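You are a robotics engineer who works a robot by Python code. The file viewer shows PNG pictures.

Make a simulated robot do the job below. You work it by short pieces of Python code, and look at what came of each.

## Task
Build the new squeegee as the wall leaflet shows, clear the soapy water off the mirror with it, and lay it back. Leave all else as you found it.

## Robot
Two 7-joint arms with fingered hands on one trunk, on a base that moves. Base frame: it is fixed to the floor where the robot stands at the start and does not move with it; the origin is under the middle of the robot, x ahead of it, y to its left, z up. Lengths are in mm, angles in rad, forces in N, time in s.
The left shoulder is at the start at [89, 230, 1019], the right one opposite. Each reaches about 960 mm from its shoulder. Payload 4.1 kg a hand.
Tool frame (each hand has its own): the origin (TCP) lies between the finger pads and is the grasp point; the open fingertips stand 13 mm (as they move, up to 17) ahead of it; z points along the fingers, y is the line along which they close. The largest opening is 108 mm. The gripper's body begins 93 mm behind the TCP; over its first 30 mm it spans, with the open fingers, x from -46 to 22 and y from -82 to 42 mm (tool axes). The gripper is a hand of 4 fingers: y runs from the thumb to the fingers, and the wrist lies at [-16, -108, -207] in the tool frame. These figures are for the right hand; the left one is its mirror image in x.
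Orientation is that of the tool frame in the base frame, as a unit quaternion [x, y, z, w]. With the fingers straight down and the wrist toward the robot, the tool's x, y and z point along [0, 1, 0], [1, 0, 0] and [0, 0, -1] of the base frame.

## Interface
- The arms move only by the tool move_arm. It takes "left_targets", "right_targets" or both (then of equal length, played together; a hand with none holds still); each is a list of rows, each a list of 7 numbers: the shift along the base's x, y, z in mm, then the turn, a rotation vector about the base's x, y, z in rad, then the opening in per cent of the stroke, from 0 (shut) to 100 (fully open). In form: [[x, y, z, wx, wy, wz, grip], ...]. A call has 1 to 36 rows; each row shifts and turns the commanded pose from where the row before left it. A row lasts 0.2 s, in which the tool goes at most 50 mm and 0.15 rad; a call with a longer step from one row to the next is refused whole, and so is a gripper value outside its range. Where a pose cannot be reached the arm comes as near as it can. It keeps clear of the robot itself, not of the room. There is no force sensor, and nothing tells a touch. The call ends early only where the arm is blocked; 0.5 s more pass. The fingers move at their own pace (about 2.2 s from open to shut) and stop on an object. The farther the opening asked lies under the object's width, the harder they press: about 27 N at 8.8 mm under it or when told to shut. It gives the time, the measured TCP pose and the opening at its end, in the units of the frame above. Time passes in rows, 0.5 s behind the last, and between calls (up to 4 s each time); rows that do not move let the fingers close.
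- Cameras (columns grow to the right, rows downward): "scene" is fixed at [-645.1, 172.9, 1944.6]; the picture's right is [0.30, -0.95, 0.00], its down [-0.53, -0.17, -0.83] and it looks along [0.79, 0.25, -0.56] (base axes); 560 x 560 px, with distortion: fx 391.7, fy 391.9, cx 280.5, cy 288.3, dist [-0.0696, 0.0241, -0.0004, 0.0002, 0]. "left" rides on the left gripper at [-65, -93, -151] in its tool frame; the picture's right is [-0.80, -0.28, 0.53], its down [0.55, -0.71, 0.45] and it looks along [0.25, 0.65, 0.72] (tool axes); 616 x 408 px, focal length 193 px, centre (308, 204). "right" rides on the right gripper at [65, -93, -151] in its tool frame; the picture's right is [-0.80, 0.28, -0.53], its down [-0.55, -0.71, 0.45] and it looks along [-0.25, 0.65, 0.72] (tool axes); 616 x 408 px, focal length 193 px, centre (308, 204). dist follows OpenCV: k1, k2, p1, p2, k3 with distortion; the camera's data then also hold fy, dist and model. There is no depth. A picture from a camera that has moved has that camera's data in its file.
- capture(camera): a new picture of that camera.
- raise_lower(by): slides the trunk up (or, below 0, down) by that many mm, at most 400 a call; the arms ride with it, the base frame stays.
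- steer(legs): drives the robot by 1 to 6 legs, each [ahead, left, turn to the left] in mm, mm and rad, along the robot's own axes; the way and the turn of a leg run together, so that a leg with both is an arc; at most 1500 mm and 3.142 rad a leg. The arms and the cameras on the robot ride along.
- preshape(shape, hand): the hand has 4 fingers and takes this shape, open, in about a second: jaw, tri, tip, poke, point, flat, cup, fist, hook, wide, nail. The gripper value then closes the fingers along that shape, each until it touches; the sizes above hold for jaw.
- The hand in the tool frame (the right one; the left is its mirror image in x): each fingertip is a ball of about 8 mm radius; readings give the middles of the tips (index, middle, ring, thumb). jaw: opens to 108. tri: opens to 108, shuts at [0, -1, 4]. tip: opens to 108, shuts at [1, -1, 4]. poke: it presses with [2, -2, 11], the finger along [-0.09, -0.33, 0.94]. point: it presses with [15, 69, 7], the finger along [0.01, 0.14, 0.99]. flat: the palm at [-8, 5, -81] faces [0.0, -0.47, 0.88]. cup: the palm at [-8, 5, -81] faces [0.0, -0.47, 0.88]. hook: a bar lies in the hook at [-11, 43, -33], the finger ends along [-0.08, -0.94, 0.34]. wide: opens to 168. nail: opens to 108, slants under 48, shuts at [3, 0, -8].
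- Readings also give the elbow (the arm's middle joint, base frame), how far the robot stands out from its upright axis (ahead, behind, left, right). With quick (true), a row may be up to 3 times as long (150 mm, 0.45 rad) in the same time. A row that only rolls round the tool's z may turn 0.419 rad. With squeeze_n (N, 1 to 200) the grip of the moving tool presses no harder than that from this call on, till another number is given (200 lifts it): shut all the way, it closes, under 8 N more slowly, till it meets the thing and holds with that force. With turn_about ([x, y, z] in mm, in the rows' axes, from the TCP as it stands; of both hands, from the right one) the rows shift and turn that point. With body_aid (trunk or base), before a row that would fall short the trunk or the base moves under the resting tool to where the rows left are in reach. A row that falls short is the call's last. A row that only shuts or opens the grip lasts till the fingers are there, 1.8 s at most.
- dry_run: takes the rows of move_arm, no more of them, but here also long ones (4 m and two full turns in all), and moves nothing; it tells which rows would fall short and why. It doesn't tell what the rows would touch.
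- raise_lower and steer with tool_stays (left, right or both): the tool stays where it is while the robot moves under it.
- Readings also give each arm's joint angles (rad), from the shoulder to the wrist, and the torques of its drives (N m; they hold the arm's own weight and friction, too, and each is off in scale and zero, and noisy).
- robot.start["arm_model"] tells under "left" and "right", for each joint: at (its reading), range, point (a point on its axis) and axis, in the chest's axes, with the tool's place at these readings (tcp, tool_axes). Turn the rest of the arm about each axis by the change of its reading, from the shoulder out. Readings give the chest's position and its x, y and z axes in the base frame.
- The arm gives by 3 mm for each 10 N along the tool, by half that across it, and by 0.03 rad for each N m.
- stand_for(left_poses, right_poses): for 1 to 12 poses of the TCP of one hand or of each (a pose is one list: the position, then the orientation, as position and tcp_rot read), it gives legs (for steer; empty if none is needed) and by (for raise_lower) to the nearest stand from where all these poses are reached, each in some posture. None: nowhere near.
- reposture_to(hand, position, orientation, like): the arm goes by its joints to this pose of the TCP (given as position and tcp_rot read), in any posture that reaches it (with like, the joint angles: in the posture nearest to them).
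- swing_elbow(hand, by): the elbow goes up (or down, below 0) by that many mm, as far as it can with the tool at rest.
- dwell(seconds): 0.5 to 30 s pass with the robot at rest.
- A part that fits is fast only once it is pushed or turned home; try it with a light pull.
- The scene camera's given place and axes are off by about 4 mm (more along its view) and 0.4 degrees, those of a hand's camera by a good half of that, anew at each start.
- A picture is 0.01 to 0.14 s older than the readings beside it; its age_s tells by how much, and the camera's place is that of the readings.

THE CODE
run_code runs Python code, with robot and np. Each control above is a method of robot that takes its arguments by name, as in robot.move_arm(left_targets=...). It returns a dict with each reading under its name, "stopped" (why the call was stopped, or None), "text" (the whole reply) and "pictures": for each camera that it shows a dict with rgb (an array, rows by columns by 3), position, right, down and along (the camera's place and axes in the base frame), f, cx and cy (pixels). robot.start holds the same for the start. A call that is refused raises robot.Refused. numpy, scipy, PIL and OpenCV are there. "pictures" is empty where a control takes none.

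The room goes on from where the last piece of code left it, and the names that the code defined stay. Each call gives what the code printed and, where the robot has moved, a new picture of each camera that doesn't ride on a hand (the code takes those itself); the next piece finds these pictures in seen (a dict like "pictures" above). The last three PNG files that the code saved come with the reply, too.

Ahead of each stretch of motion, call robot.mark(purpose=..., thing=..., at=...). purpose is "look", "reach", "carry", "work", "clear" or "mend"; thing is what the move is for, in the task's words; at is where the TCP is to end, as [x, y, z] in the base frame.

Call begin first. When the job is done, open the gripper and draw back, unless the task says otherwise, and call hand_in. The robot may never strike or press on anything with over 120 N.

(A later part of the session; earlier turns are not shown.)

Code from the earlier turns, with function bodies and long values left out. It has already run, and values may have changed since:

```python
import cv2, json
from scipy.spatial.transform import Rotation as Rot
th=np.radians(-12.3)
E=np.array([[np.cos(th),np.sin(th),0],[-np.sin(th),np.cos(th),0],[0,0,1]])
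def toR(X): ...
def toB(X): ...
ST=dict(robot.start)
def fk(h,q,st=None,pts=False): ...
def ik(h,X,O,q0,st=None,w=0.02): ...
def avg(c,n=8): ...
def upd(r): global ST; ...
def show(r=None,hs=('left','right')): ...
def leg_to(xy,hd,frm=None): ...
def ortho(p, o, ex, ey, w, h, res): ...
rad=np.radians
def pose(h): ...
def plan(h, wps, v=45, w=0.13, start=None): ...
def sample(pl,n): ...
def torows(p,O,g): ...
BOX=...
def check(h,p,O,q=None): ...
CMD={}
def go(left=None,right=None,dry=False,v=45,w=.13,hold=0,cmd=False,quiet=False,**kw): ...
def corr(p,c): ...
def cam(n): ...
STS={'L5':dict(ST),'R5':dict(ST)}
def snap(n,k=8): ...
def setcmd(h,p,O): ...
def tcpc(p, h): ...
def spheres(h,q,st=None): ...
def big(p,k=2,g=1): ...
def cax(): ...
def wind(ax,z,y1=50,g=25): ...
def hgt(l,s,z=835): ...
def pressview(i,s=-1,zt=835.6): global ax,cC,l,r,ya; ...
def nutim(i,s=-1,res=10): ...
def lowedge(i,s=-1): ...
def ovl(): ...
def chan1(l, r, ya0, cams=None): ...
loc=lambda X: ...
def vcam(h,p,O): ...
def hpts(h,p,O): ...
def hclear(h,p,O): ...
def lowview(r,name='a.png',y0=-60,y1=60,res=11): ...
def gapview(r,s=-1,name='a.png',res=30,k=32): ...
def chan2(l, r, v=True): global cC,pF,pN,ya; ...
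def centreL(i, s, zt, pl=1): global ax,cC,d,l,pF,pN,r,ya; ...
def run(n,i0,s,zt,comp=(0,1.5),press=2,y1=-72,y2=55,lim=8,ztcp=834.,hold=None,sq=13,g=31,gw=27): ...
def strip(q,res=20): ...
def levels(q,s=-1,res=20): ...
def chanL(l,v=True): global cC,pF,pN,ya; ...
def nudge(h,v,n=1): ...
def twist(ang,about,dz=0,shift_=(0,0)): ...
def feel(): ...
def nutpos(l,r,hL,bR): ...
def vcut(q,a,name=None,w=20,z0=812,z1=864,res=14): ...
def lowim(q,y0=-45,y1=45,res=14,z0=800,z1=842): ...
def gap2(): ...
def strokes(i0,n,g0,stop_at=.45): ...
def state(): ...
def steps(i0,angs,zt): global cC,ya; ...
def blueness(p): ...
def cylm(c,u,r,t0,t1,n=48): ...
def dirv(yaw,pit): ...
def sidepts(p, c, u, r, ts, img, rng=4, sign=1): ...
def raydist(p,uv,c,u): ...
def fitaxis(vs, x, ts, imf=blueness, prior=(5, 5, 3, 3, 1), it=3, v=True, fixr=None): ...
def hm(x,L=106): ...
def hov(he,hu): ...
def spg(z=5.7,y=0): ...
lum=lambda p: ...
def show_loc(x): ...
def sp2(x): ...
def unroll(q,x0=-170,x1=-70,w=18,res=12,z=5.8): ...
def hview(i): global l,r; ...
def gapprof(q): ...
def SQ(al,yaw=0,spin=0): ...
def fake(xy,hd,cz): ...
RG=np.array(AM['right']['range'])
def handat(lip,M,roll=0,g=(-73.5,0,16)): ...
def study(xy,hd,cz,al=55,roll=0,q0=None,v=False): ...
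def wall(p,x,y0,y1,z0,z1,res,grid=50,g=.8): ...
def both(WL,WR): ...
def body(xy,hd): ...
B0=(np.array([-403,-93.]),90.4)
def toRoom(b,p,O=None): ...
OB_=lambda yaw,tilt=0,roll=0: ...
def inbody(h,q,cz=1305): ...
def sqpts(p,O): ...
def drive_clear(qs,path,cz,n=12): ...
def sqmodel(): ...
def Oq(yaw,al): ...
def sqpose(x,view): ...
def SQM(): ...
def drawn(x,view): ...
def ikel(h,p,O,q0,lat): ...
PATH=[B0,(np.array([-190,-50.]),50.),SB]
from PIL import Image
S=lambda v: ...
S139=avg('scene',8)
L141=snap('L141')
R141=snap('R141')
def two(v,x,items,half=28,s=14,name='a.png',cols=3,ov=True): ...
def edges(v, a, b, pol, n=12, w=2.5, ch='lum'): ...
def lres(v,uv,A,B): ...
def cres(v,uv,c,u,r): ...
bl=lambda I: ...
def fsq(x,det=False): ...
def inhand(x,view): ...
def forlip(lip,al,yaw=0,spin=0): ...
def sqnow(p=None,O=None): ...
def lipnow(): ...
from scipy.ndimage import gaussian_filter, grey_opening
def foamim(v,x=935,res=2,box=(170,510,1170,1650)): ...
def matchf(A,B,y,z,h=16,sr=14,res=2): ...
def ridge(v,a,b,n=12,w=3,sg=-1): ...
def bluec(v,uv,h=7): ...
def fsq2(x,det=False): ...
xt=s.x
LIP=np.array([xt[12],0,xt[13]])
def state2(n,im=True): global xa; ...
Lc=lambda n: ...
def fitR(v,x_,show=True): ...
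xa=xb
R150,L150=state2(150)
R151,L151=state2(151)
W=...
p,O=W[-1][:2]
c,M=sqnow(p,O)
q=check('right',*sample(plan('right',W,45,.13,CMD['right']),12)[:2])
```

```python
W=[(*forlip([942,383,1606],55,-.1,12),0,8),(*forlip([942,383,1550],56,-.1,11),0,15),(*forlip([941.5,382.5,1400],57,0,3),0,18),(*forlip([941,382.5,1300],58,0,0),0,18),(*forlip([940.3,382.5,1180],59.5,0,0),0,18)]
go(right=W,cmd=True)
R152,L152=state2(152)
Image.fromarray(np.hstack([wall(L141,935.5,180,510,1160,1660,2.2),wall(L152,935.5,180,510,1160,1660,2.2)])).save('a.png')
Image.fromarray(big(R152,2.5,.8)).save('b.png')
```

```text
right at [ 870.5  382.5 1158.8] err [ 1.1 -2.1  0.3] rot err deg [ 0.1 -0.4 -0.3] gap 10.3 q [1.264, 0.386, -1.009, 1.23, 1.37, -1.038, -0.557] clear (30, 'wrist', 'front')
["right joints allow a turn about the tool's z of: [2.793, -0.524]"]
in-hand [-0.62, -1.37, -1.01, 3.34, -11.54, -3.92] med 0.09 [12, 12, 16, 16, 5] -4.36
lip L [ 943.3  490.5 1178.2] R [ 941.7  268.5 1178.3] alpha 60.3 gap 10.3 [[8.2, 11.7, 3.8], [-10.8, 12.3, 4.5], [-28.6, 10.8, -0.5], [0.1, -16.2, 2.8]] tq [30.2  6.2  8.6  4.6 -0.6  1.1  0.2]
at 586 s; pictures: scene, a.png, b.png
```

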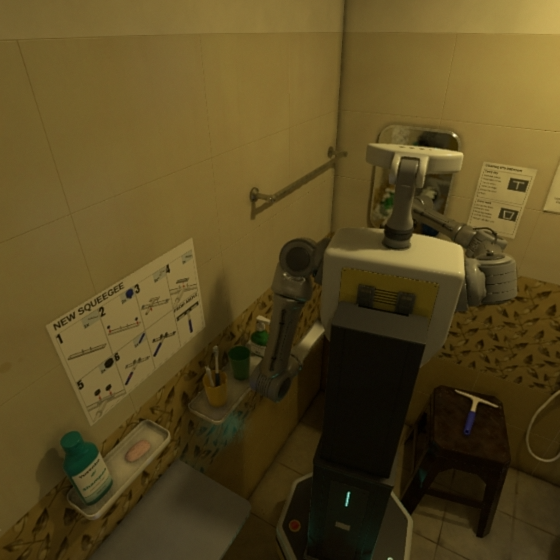

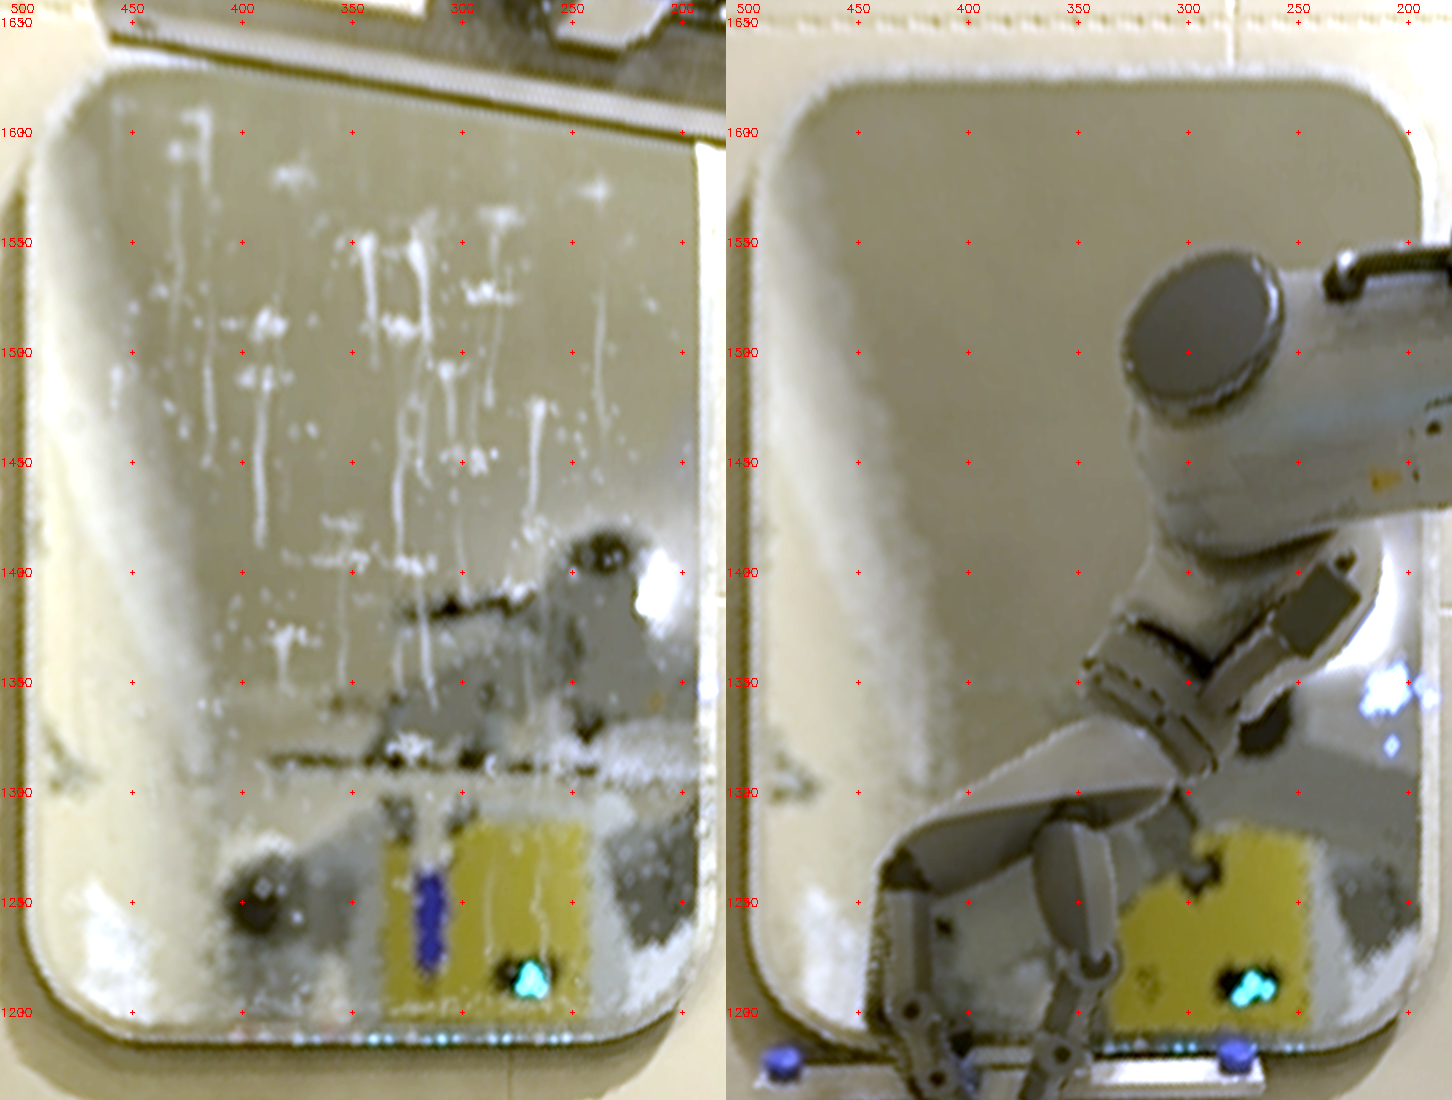

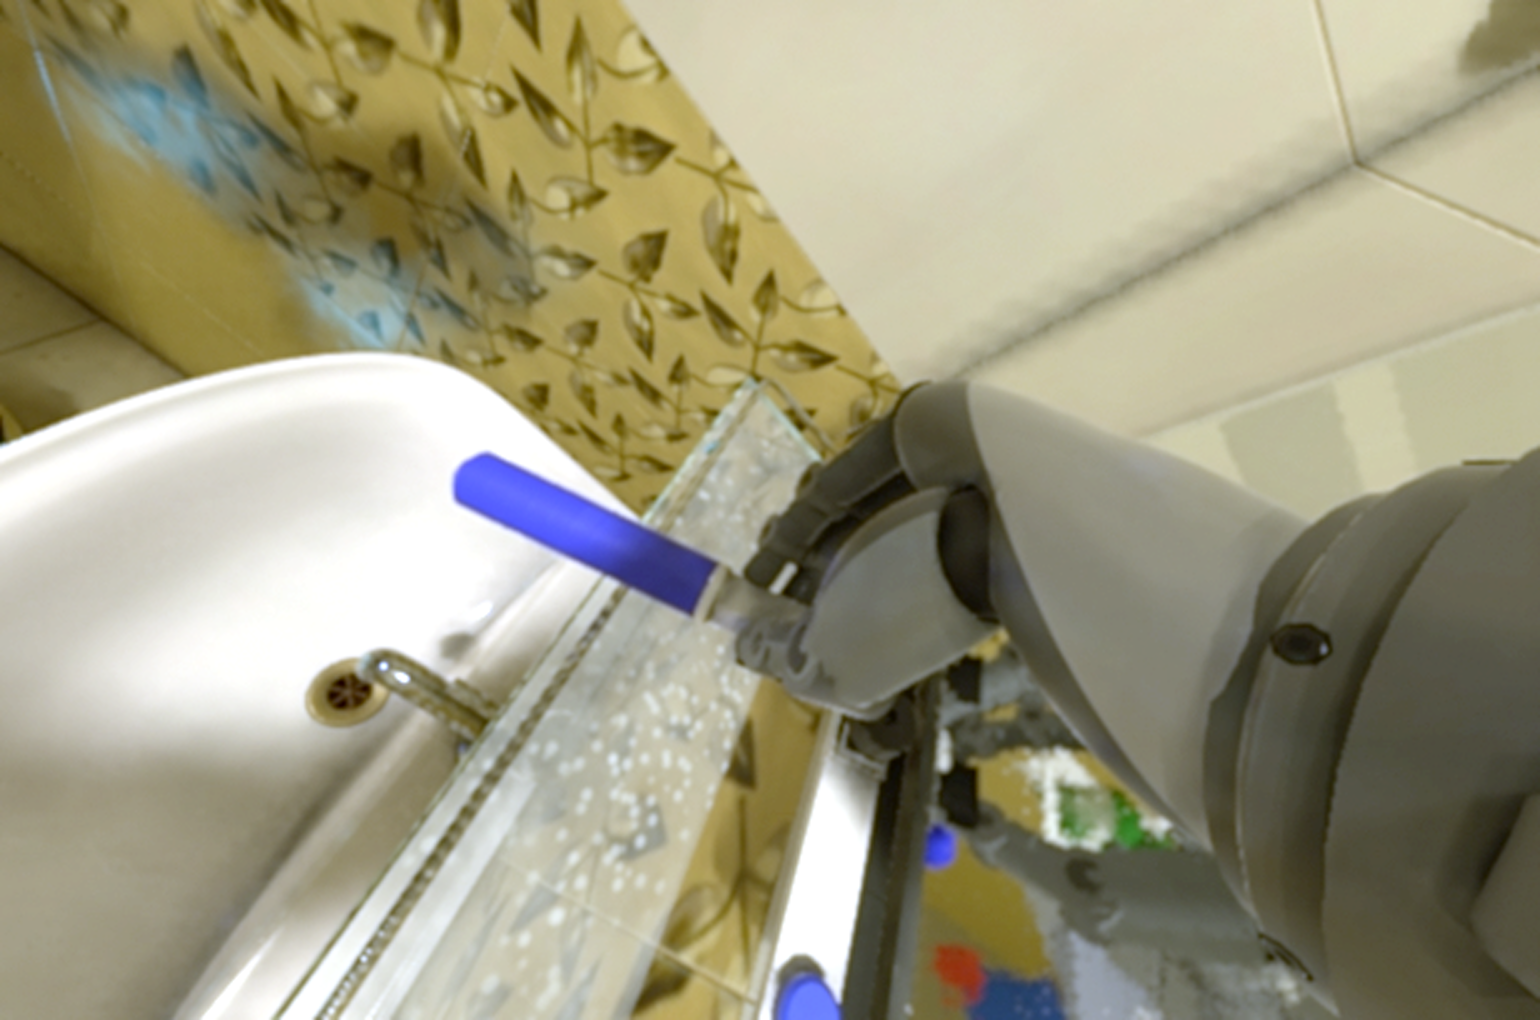

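```python
L152b=corr(snap('L152',24),xt[6:12]);R152b=snap('R152',24)
Image.fromarray(np.hstack([wall(v,935.5,180,290,1180,1400,5,grid=0,g=.9) for v in(L141,L151,L152b)])).save('a.png')
Image.fromarray(np.hstack([wall(R150,935.5,180,300,1180,1300,7,grid=10),wall(R152b,935.5,240,360,1180,1300,7,grid=10)])).save('b.png')
Image.fromarray(np.vstack([big(R150,8,.8)[2700:,2800:4300],big(R152b,8,.8)[2700:,2800:4300]])).save('c.png')
```

```text
at 586 s; pictures: a.png, b.png, c.png
```

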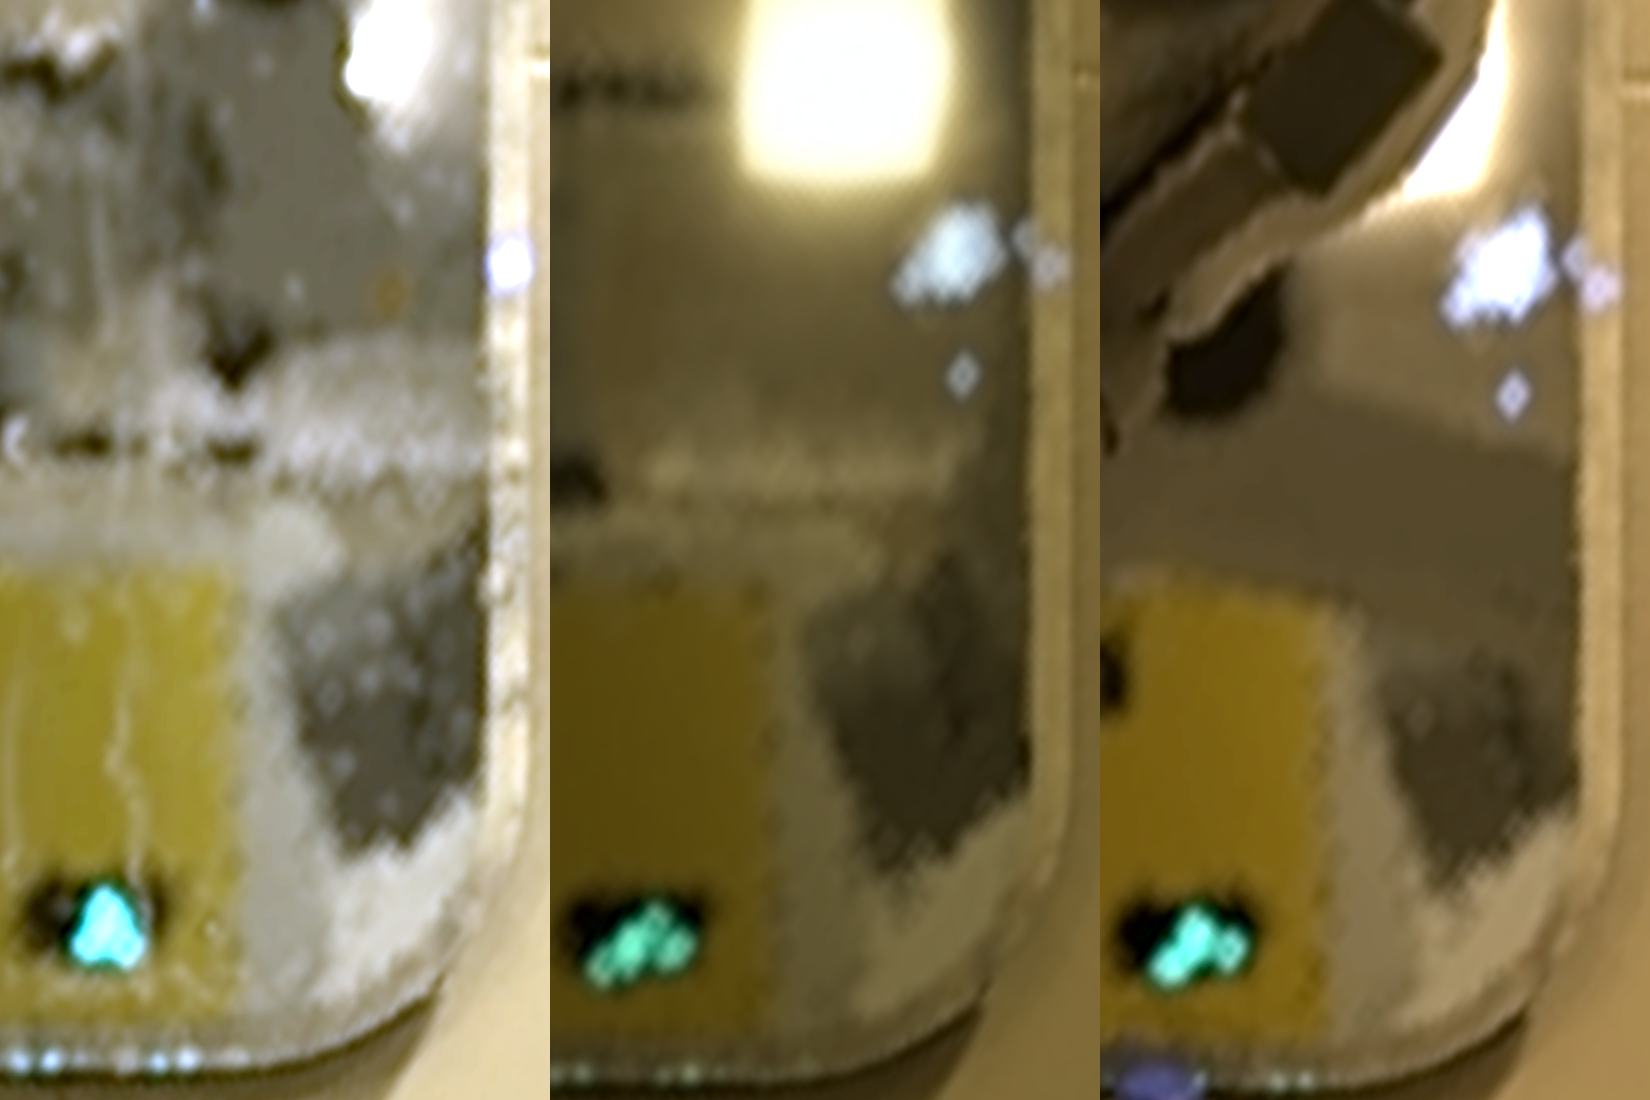

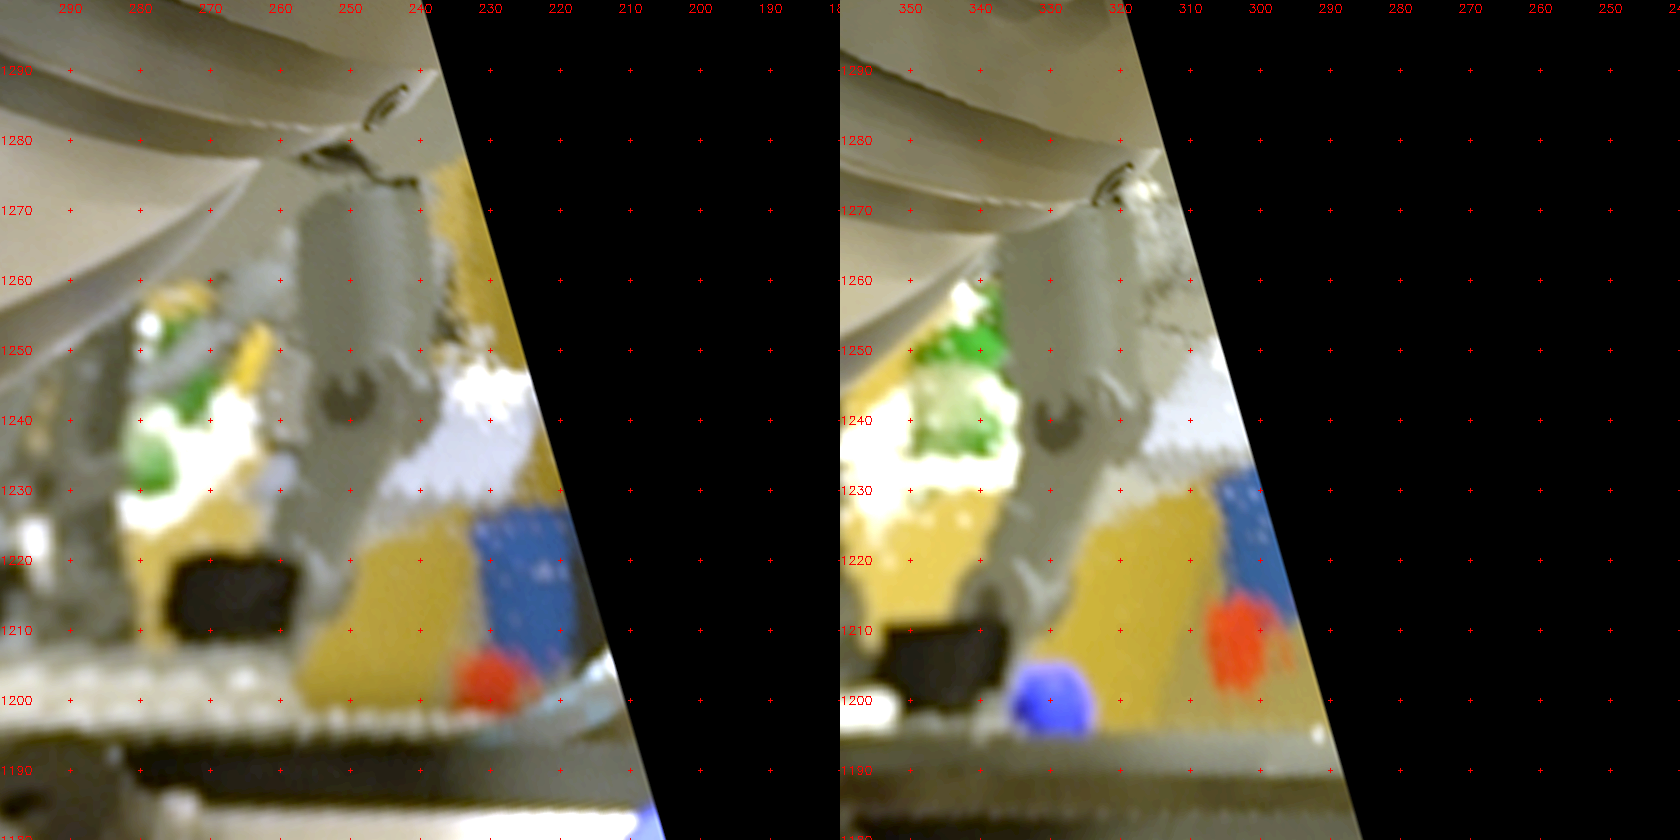

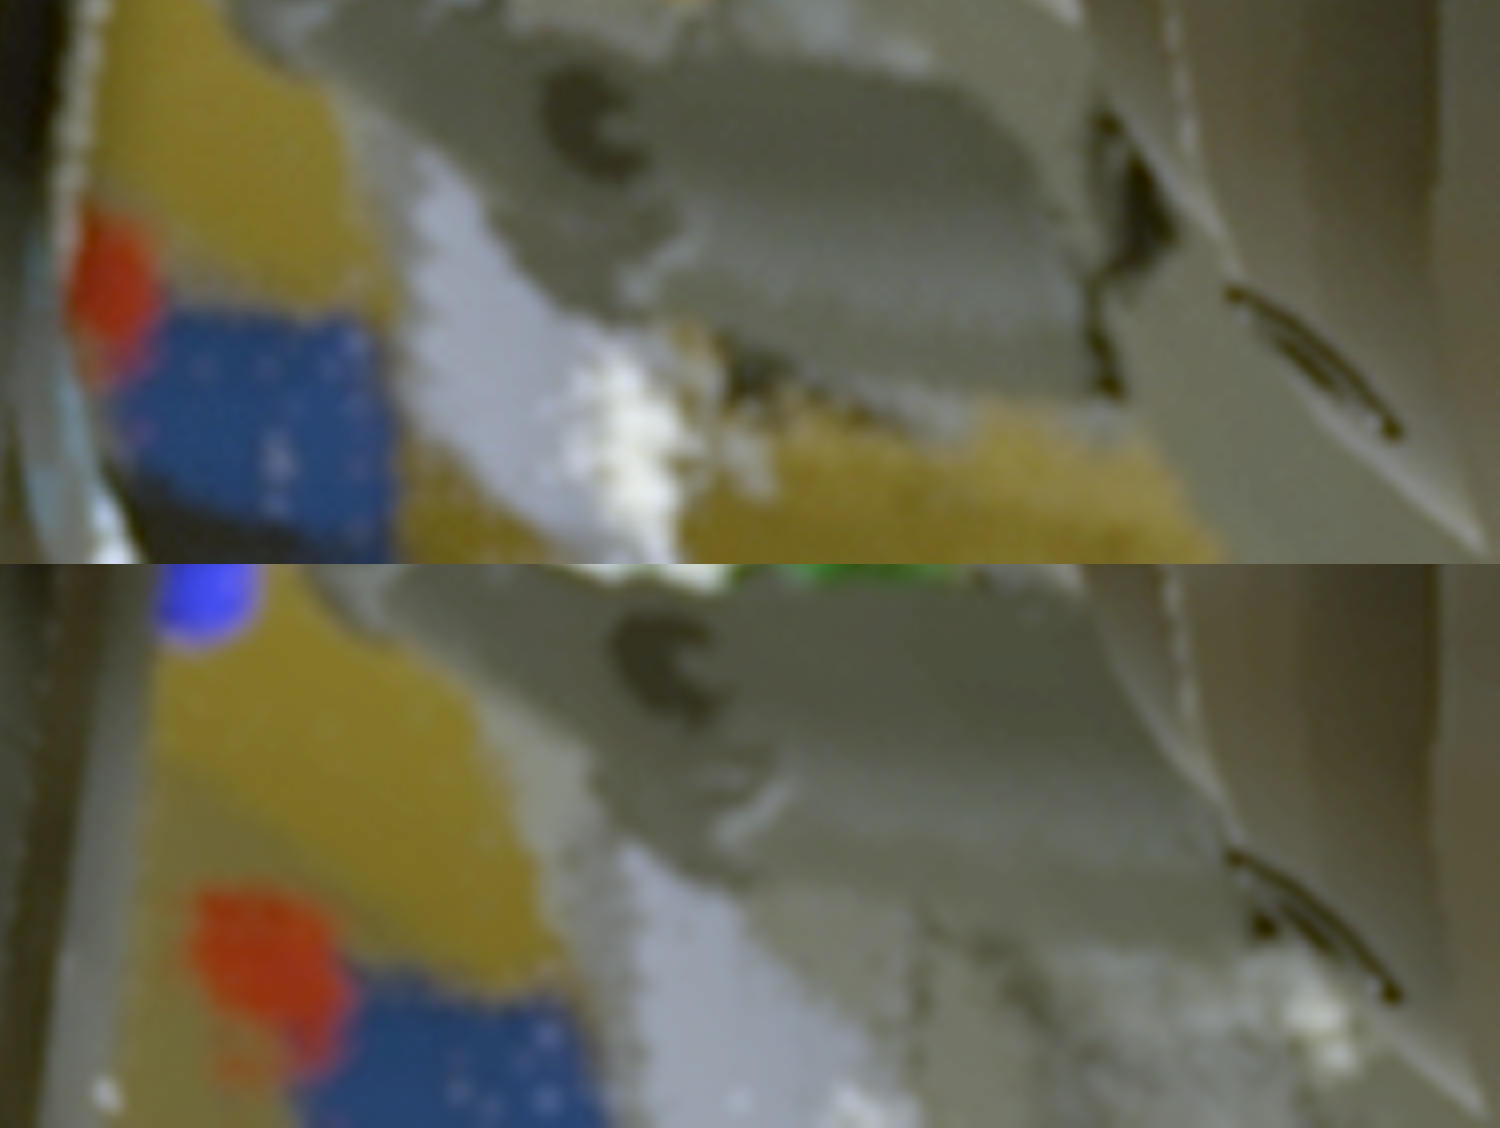

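```python
IH=inhand(xa,R152)
pC,OC=tcpc(R141,'right');pC=toR(STS['R141']['right_position']);OC=E@Rot.from_quat(STS['R141']['right_tcp_rot']).as_matrix()
W=[(*forlip([918,381,1182],60,0),0,14),(*forlip([880,375,1215],58,1),0,30),(pC,OC,0,45)]
c,M=sqnow(pC,OC);print('carry: lip',c+M@LIP,'handle end',c+M@[-183,0,5.6],np.degrees(np.arctan2(M[0,0],M[2,0])))
go(right=W,cmd=True,dry=True)
pl=plan('right',W,45,.13,CMD['right']);P_,O_,_=sample(pl,14)
print([min(round(np.linalg.norm(a-b)-ra-rb) for a,ra in hpts('left',*pose('left')) for b,rb in hpts('right',p,O)+[(sqnow(p,O)[0]+sqnow(p,O)[1]@v,15) for v in np.array([[-183,0,5.6],[0,111,0],[-120,0,5]])]) for p,O in zip(P_,O_)])
```

```text
carry: lip [ 701.   303.  1408.7] handle end [ 542.7  291.6 1278.5] 46.83308434429101
right model end q [1.27, 0.81, -0.79, 2.36, 1.26, -1.25, 0.05] err 0.0 elbow [ 620. -145. 1416.] min clear (26, 'wrist', 'front', [869.0, 385.0, 1158.0])
10 rows ['every row is in reach']
[179, 171, 164, 154, 140, 128, 116, 107, 104, 105, 105, 106, 112, 123, 134]
at 586 s; pictures: scene
```

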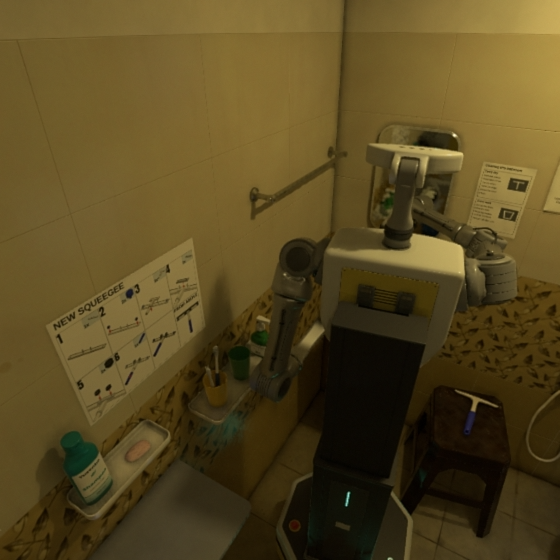

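```python
robot.mark(purpose='carry',thing='squeegee back to the table',at=[float(v) for v in toB([-352,569,818])])
go(right=W,cmd=True)
R153,L153=state2(153);L153=corr(snap('L153',24),xt[6:12]);R153=snap('R153',24)
Image.fromarray(np.hstack([wall(L141,935.5,180,510,1160,1660,2.4,grid=0),wall(L153,935.5,180,510,1160,1660,2.4,grid=0)])).save('a.png')
Image.fromarray(np.hstack([big(R141,4,.8)[1000:,1100:2200],big(R153,4,.8)[1000:,1100:2200]])).resize((1870,537),Image.LANCZOS).save('b.png')
Fs=[foamim(v) for v in(L141,L153,L150,L152b)]
Image.fromarray((np.hstack([f_/12 for f_ in Fs]).clip(0,1)*255).astype(np.uint8)).resize((1904,672),Image.LANCZOS).save('c.png')
```

```text
right at [ 637.   297.8 1372.2] err [ 1.  -1.  -0.2] rot err deg [ 0.  -0.1 -0. ] gap 10.3 q [1.29, 0.836, -0.81, 2.374, 1.262, -1.225, 0.058] clear (247, 'upper', 'front')
["right joints allow a turn about the tool's z of: [1.222, -3.491]"]
in-hand [0.56, -0.2, -2.72, 2.86, -12.11, -4.31] med 0.23 [12, 12, 15, 16, 1] -5.61
lip L [ 688.1  411.9 1418.5] R [ 718.3  192.9 1398.7] alpha 46.3 gap 10.3 [[8.2, 11.7, 3.8], [-9.9, 11.5, 4.2], [-28.6, 10.8, -0.5], [0.1, -16.2, 2.8]] tq [22.   5.8  8.8 -2.5 -1.1  1.   0.2]
at 589 s; pictures: scene, a.png, b.png, c.png
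```

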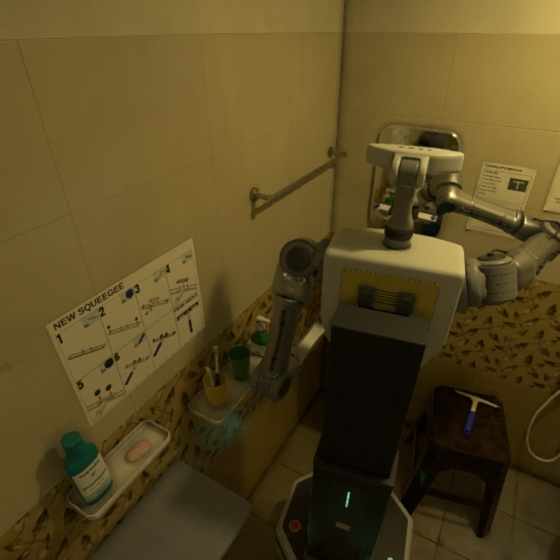

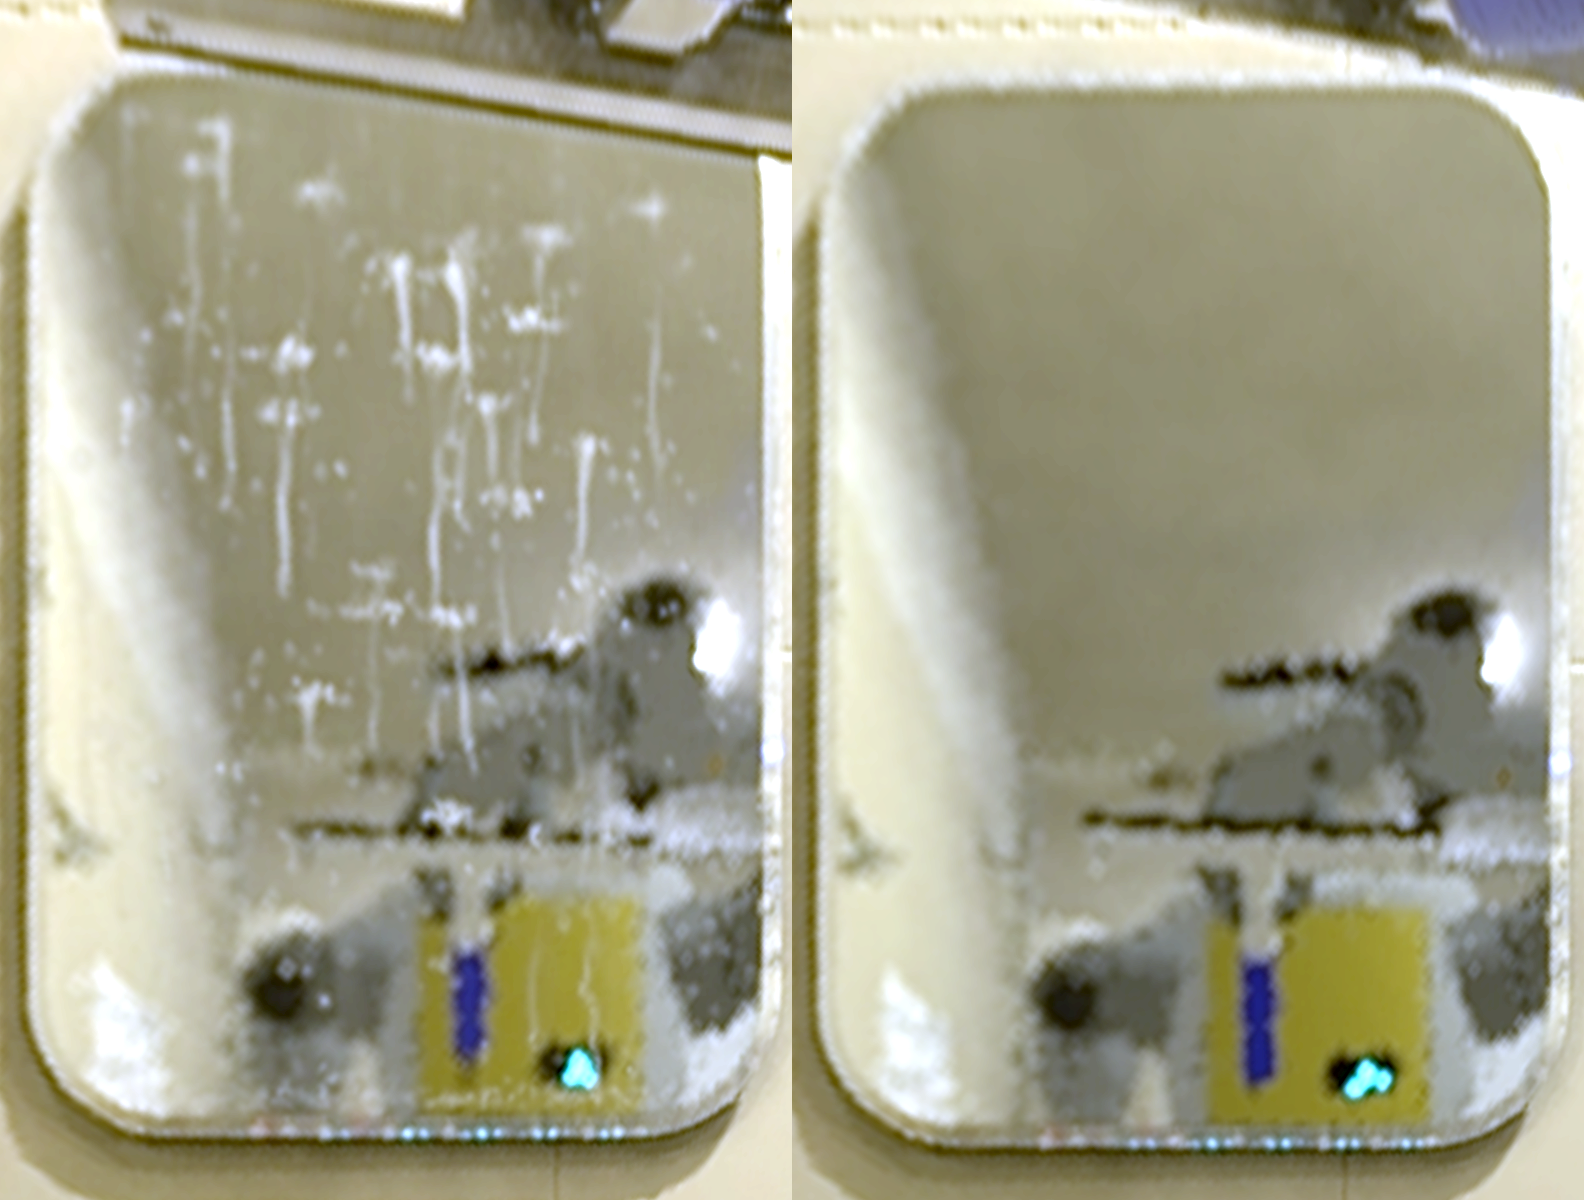

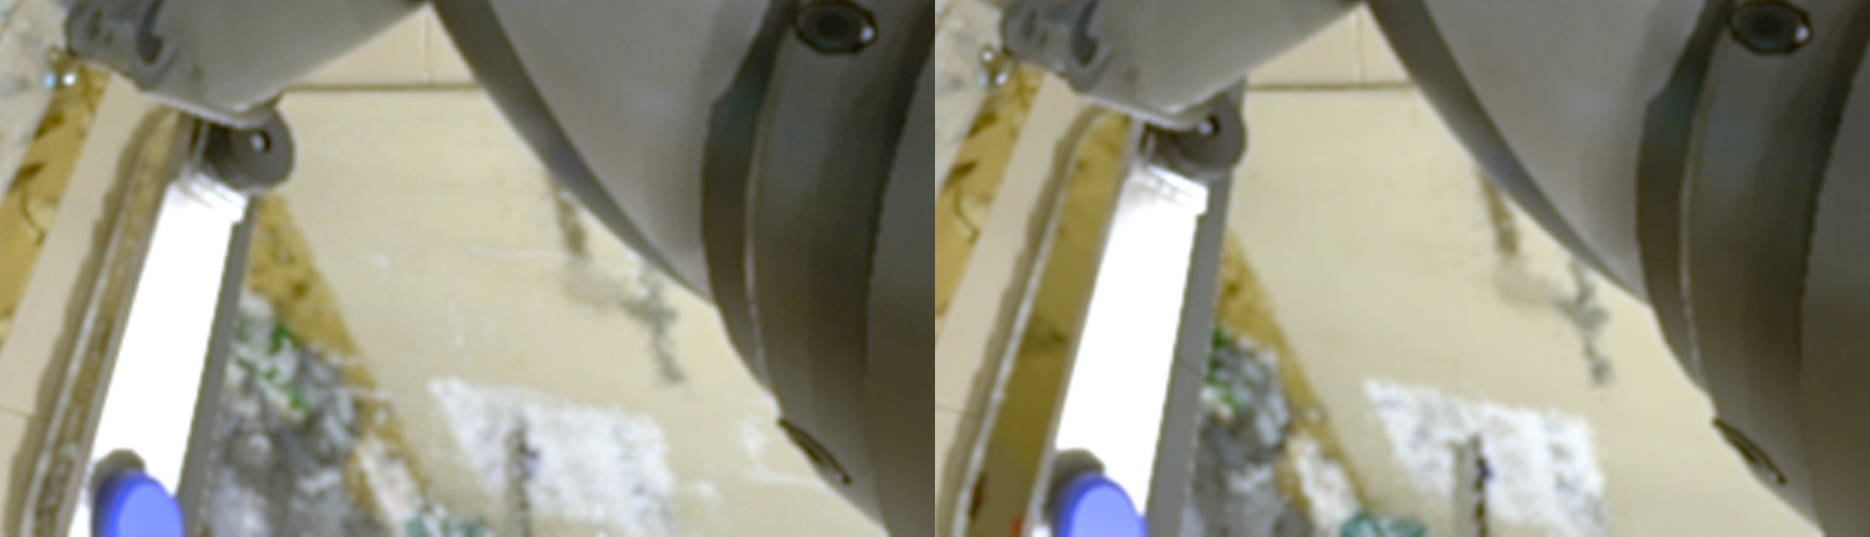

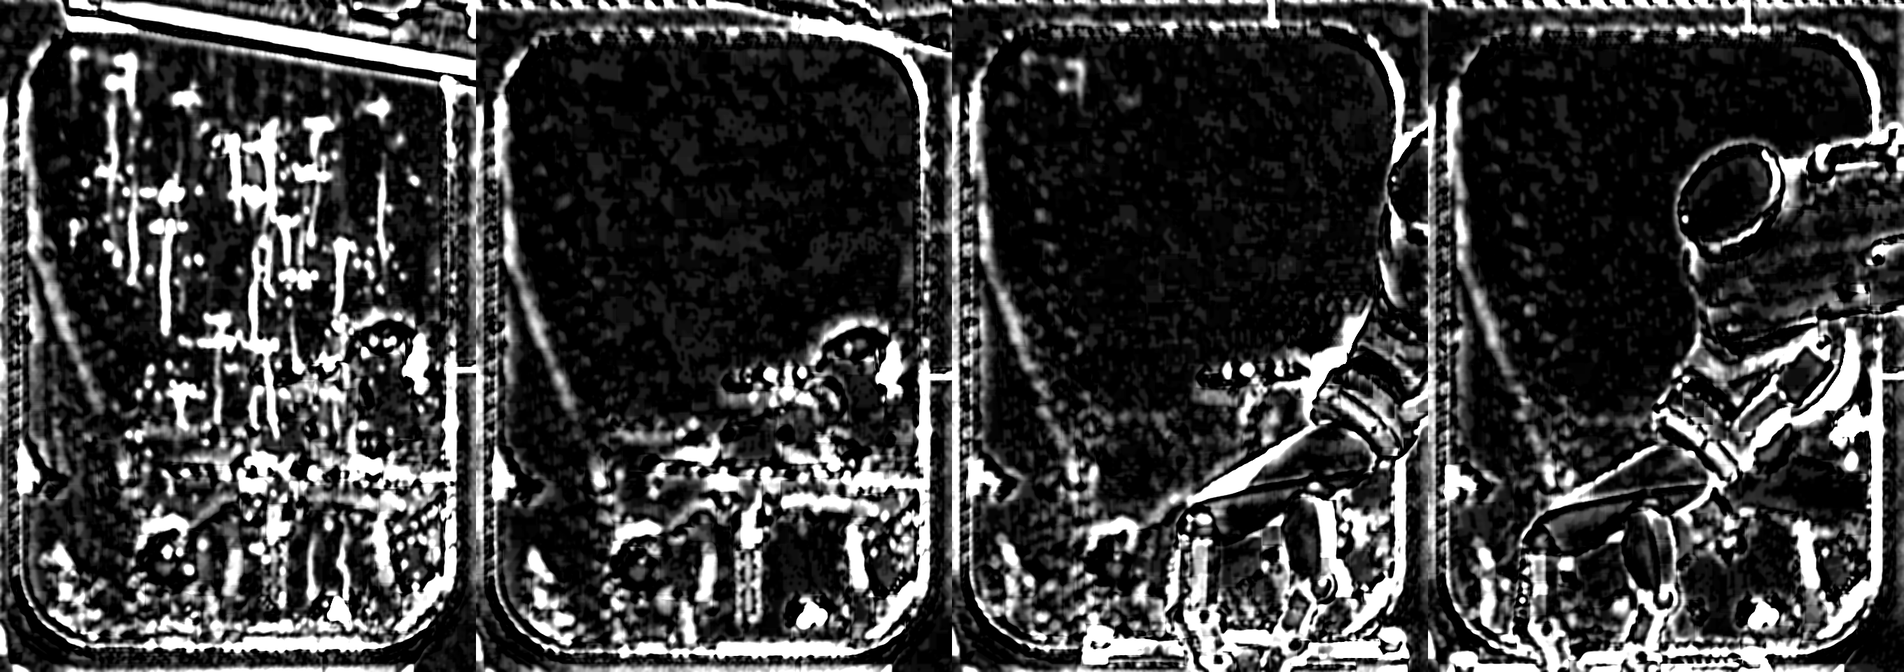

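```python
def aligned(v,ref=L141):
    # shift measured on the wall tiles and frame round the lower right corner
    a,b=[ortho(u,[935.5,300,1420],[0,-1,0],[0,0,-1],180,300,3).astype(np.float32).sum(2) for u in(ref,v)]
    m=np.ones(a.shape,np.uint8);m[:int((1420-1196)*3),:int((300-197)*3)]=0
    best=max(((np.corrcoef((a-gaussian_filter(a,8))[m>0],np.roll(b-gaussian_filter(b,8),(j,i),(0,1))[m>0])[0,1],i,j) for i in range(-9,10,2) for j in range(-21,9,2)))
    return best[1]/3,best[2]/3
ims=[]
for n in(141,142,149,151,152,153):
    v=cam('L%d'%n);di,dj=aligned(v);print(n,round(di,1),round(dj,1))
    im=ortho(v,[935.5,250+di,1310+dj],[0,-1,0],[0,0,-1],65,100,8).astype(float);im=im/np.percentile(im.reshape(-1,3),70,axis=0);im=np.ascontiguousarray((im.clip(0,1)*255).astype(np.uint8));cv2.putText(im,str(n),(5,20),0,.7,(255,0,0));ims.append(im)
Image.fromarray(np.vstack([np.hstack(ims[:3]),np.hstack(ims[3:])])).save('a.png')
```

```text
141 -0.3 0.3
142 1.7 1.0
149 1.7 0.3
151 1.0 -0.3
152 1.7 -1.7
153 1.7 -2.3
at 589 s; pictures: a.png
```

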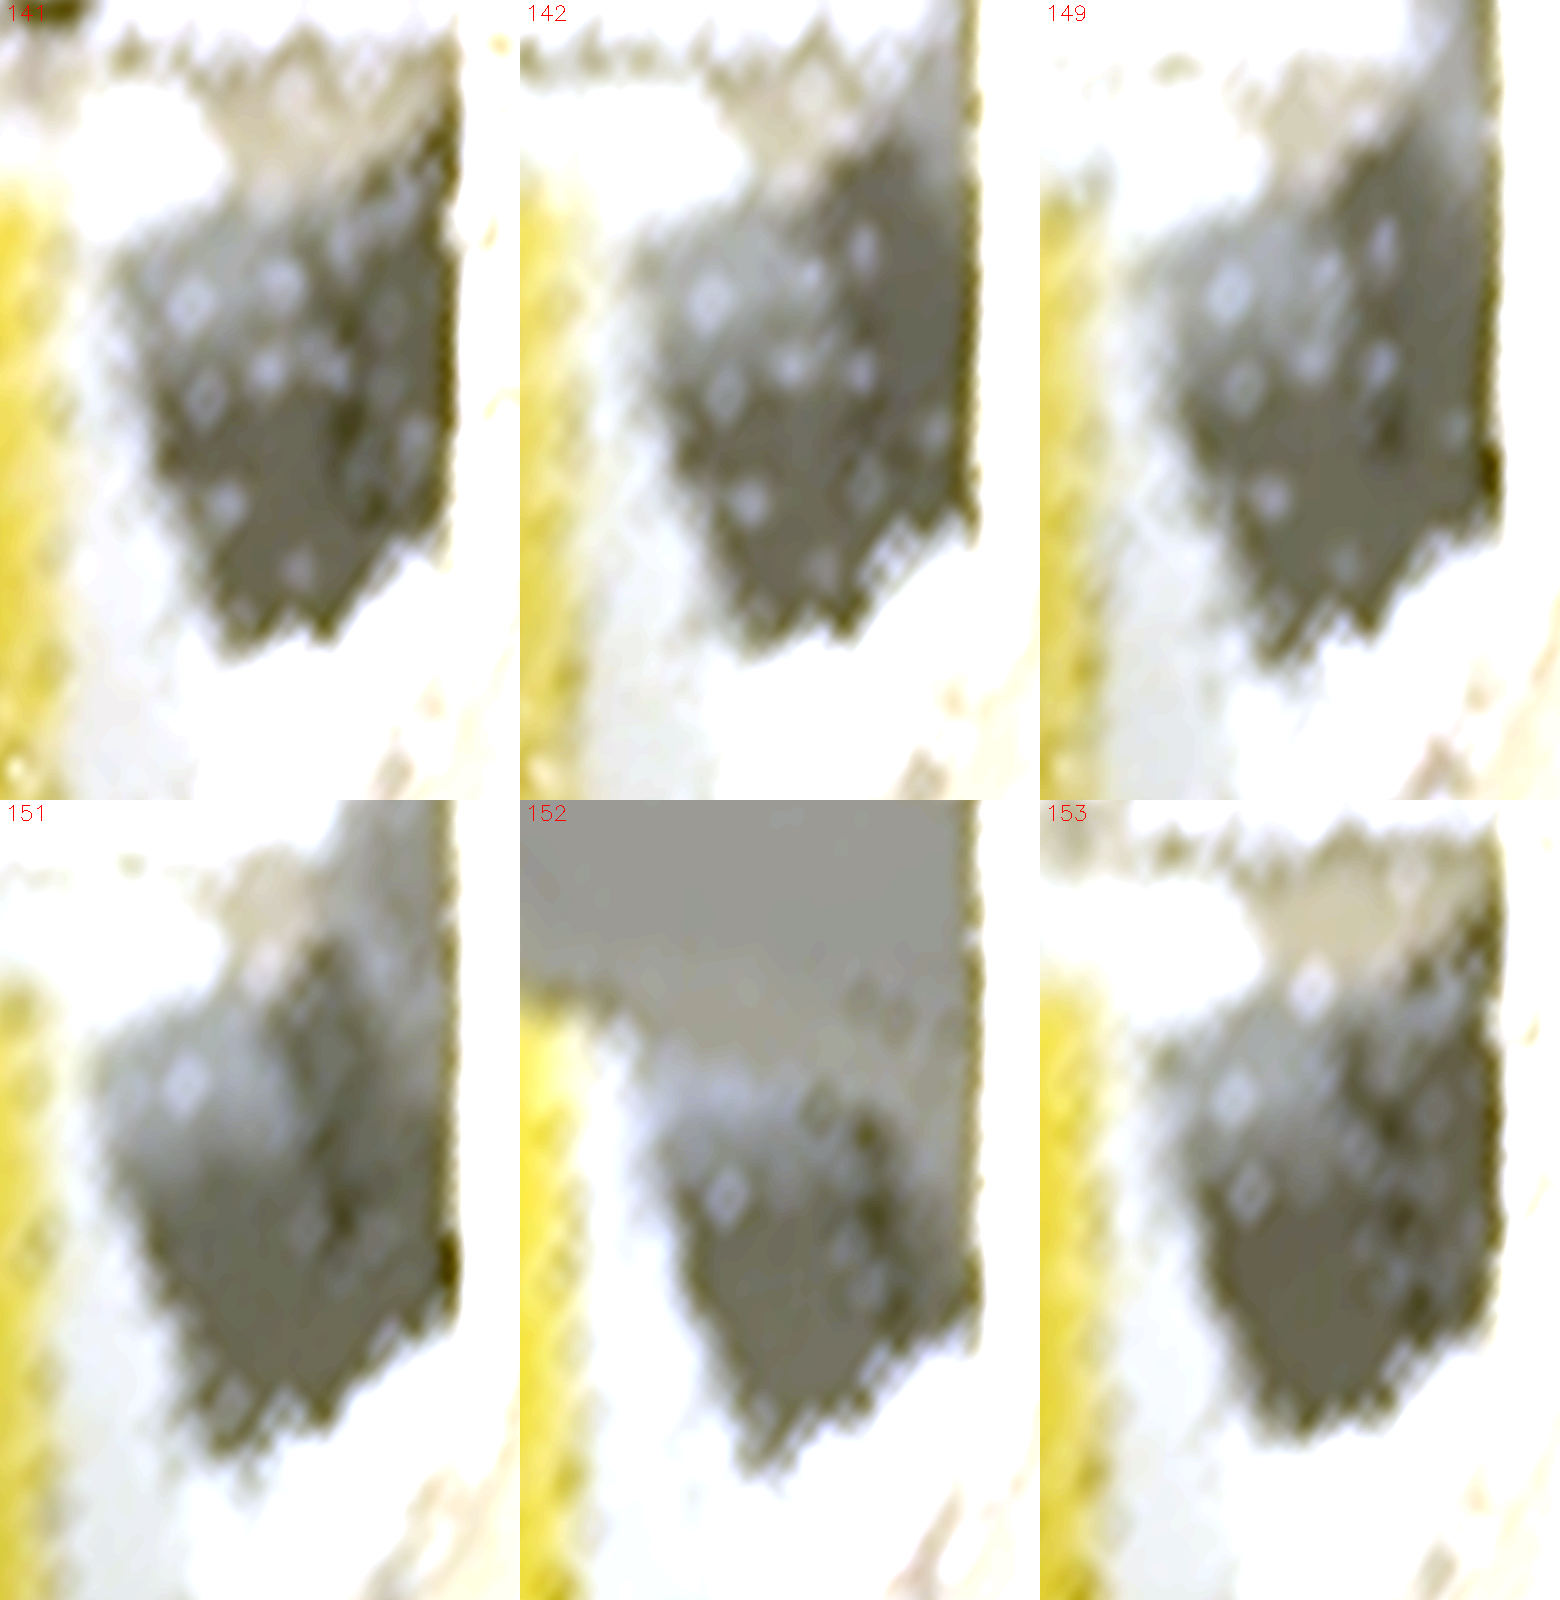

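```python
xa,_=fitR(R152b,xa);IH=inhand(xa,R152b)
tl=(np.array(ST['right_fingertips'])-IH[0])@IH[1];print('tips in squeegee frame',tl)
def forsq(c,yaw=0,al=90): M=SQ(al,yaw);O=M@IH[1].T;return np.array(c,float)-O@IH[0],O
b=ST['robot x, y, heading'];here=(toR([b[0],b[1],0])[:2],np.degrees(b[2]-th));qs={h:np.array(ST[h+'_joint angles']) for h in('left','right')}
drive_clear(qs,[here,PATH[1],B0],1425)
def sqS(p,O):
    c,M=sqnow(p,O);return [(c+M@np.array(v,float),r_) for v,r_ in[((5,105,0),18),((5,-105,0),18),((0,0,5),25),((-120,0,5.6),13),((-175,0,5.6),13)]]
for cz in(1425,1365,1308):
    st=fake(B0[0],B0[1],cz);X,O=fk('right',qs['right'],st);start=(toR(X),E@O);SL=spheres('left',qs['left'],st)+[(toR(fk('left',qs['left'],st)[0]),45,'tip')]
    W=[(*forsq([-335,480,1010],35,76),0),(*forsq([-305,555,880],4,89),0),(*forsq([-300.5,569,809.5],0,90),0)]
    P_,O_,_=sample(plan('right',W,45,.13,start),20);q=qs['right'].copy();worst=(999,);wl=999;mm=9
    for p,O in zip(P_,O_):
        q,e=ik('right',toB(p),E.T@O,q,st);S=[(c,r_,n) for c,r_,n in spheres('right',q,st)]+[(c,r_,'sq') for c,r_ in sqS(p,O)]
        worst=min(worst,min((round(np.linalg.norm(c-np.clip(c,lo,hi))-r_),n,k) for c,r_,n in S for k,(lo,hi) in BOX.items() if k!='table'));wl=min(wl,min(np.linalg.norm(c-c2)-r_-r2 for c,r_,n in S for c2,r2,n2 in SL));mm=min(mm,(q-RG[:,0]).min(),(RG[:,1]-q).min())
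    print(cz,q.round(2).tolist(),round(e,4),worst,round(wl),round(mm,2),'elbow',toR(fk('right',q,st,True)[2][3]).round(),p.round(1))
```

```text
in-hand [-0.57, -1.37, -1.04, 3.37, -11.53, -3.93] med 0.1 [12, 12, 16, 16, 5] -4.42
tips in squeegee frame [[-60.3  13.2   9.1]
 [-43.2  14.2   3.2]
 [-23.9  14.7   2. ]
 [-50.6 -14.1   7.1]]
 leg [-411.49, -58.63, 0.7] (30, 'base', 'stool', 10)
 leg [-114.98, 189.75, 0.71] (109, 'ltip', 'cups', 54)
1425 [0.47, 0.25, -0.84, 1.15, 0.2, -0.64, 0.99] 0.0001 (5, 'sq', 'wall') 87 0.12 elbow [-108.  179. 1101.] [-351.1  571.1  819.5]
1365 [0.5, 0.35, -0.87, 1.37, 0.24, -0.8, 1.05] 0.0 (5, 'sq', 'wall') 79 0.13 elbow [ -75.  188. 1054.] [-351.1  571.1  819.5]
1308 [0.55, 0.43, -0.9, 1.54, 0.29, -0.93, 1.11] 0.0 (5, 'sq', 'wall') 69 0.13 elbow [ -49.  204. 1017.] [-351.1  571.1  819.5]
at 589 s; pictures: none, as the robot has not moved
```

```python
BOX['bracket']=([-527,625,975],[-262,700,1046])
l1=leg_to(*PATH[1]);fr=[*toB([*PATH[1][0],0])[:2],rad(PATH[1][1])+th];l2=leg_to(B0[0],B0[1],fr);print(l1,l2)
r=upd(robot.steer(legs=[l1,l2]));show()
for h in('left','right'): setcmd(h,*pose(h))
S154=avg('scene',16);R154,L154=state2(154)
Image.fromarray(np.hstack([wall(S139,935.5,160,530,1160,1680,2.2,grid=0),wall(S154,935.5,160,530,1160,1680,2.2,grid=0)])).save('a.png')
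Image.fromarray(big(R154,2.5,.8)).save('b.png')
```

```text
[-411.48948218548423, -58.62724111920472, 0.7049891280018623] [-114.97613854128619, 189.7483456886655, 0.7051130178057097]
left R [-597.8  379.5 1159.1] B [-503.2, 498.1, 1159.1] q [0.048, 0.828, 0.558, 0.03] gap 39.9 
  joints [-0.421, 0.161, -0.326, 2.135, -1.962, -0.358, 1.93] elbowR [-690.8 -166.8 1068. ]
right R [-426.9  419.2 1373.1] B [-327.8, 500.5, 1373.1] q [-0.624, 0.748, 0.168, 0.151] gap 10.8 
  joints [1.292, 0.838, -0.808, 2.372, 1.267, -1.225, 0.056] elbowR [  11.7  331.6 1427.5]
baseR [-408.9 -100.2    0. ] 90.6 chest z 1426.7 out [553.0, 289.0, 345.0, 501.0] t 594.2
in-hand [-0.12, -0.78, -1.16, 5.07, -12.15, -3.97] med 0.35 [12, 12, 14, 16, 5] -4.18
lip L [-530.5  483.2 1423.2] R [-310.   485.1 1397.8] alpha 6.1 gap 10.8 [[8.2, 11.7, 3.8], [-9.9, 11.5, 4.2], [-27.9, 9.3, 0.2], [0.1, -16.2, 2.8]] tq [20.9  6.   8.7 -2.4 -1.1  1.1  0.1]
at 594 s; pictures: scene, a.png, b.png
```

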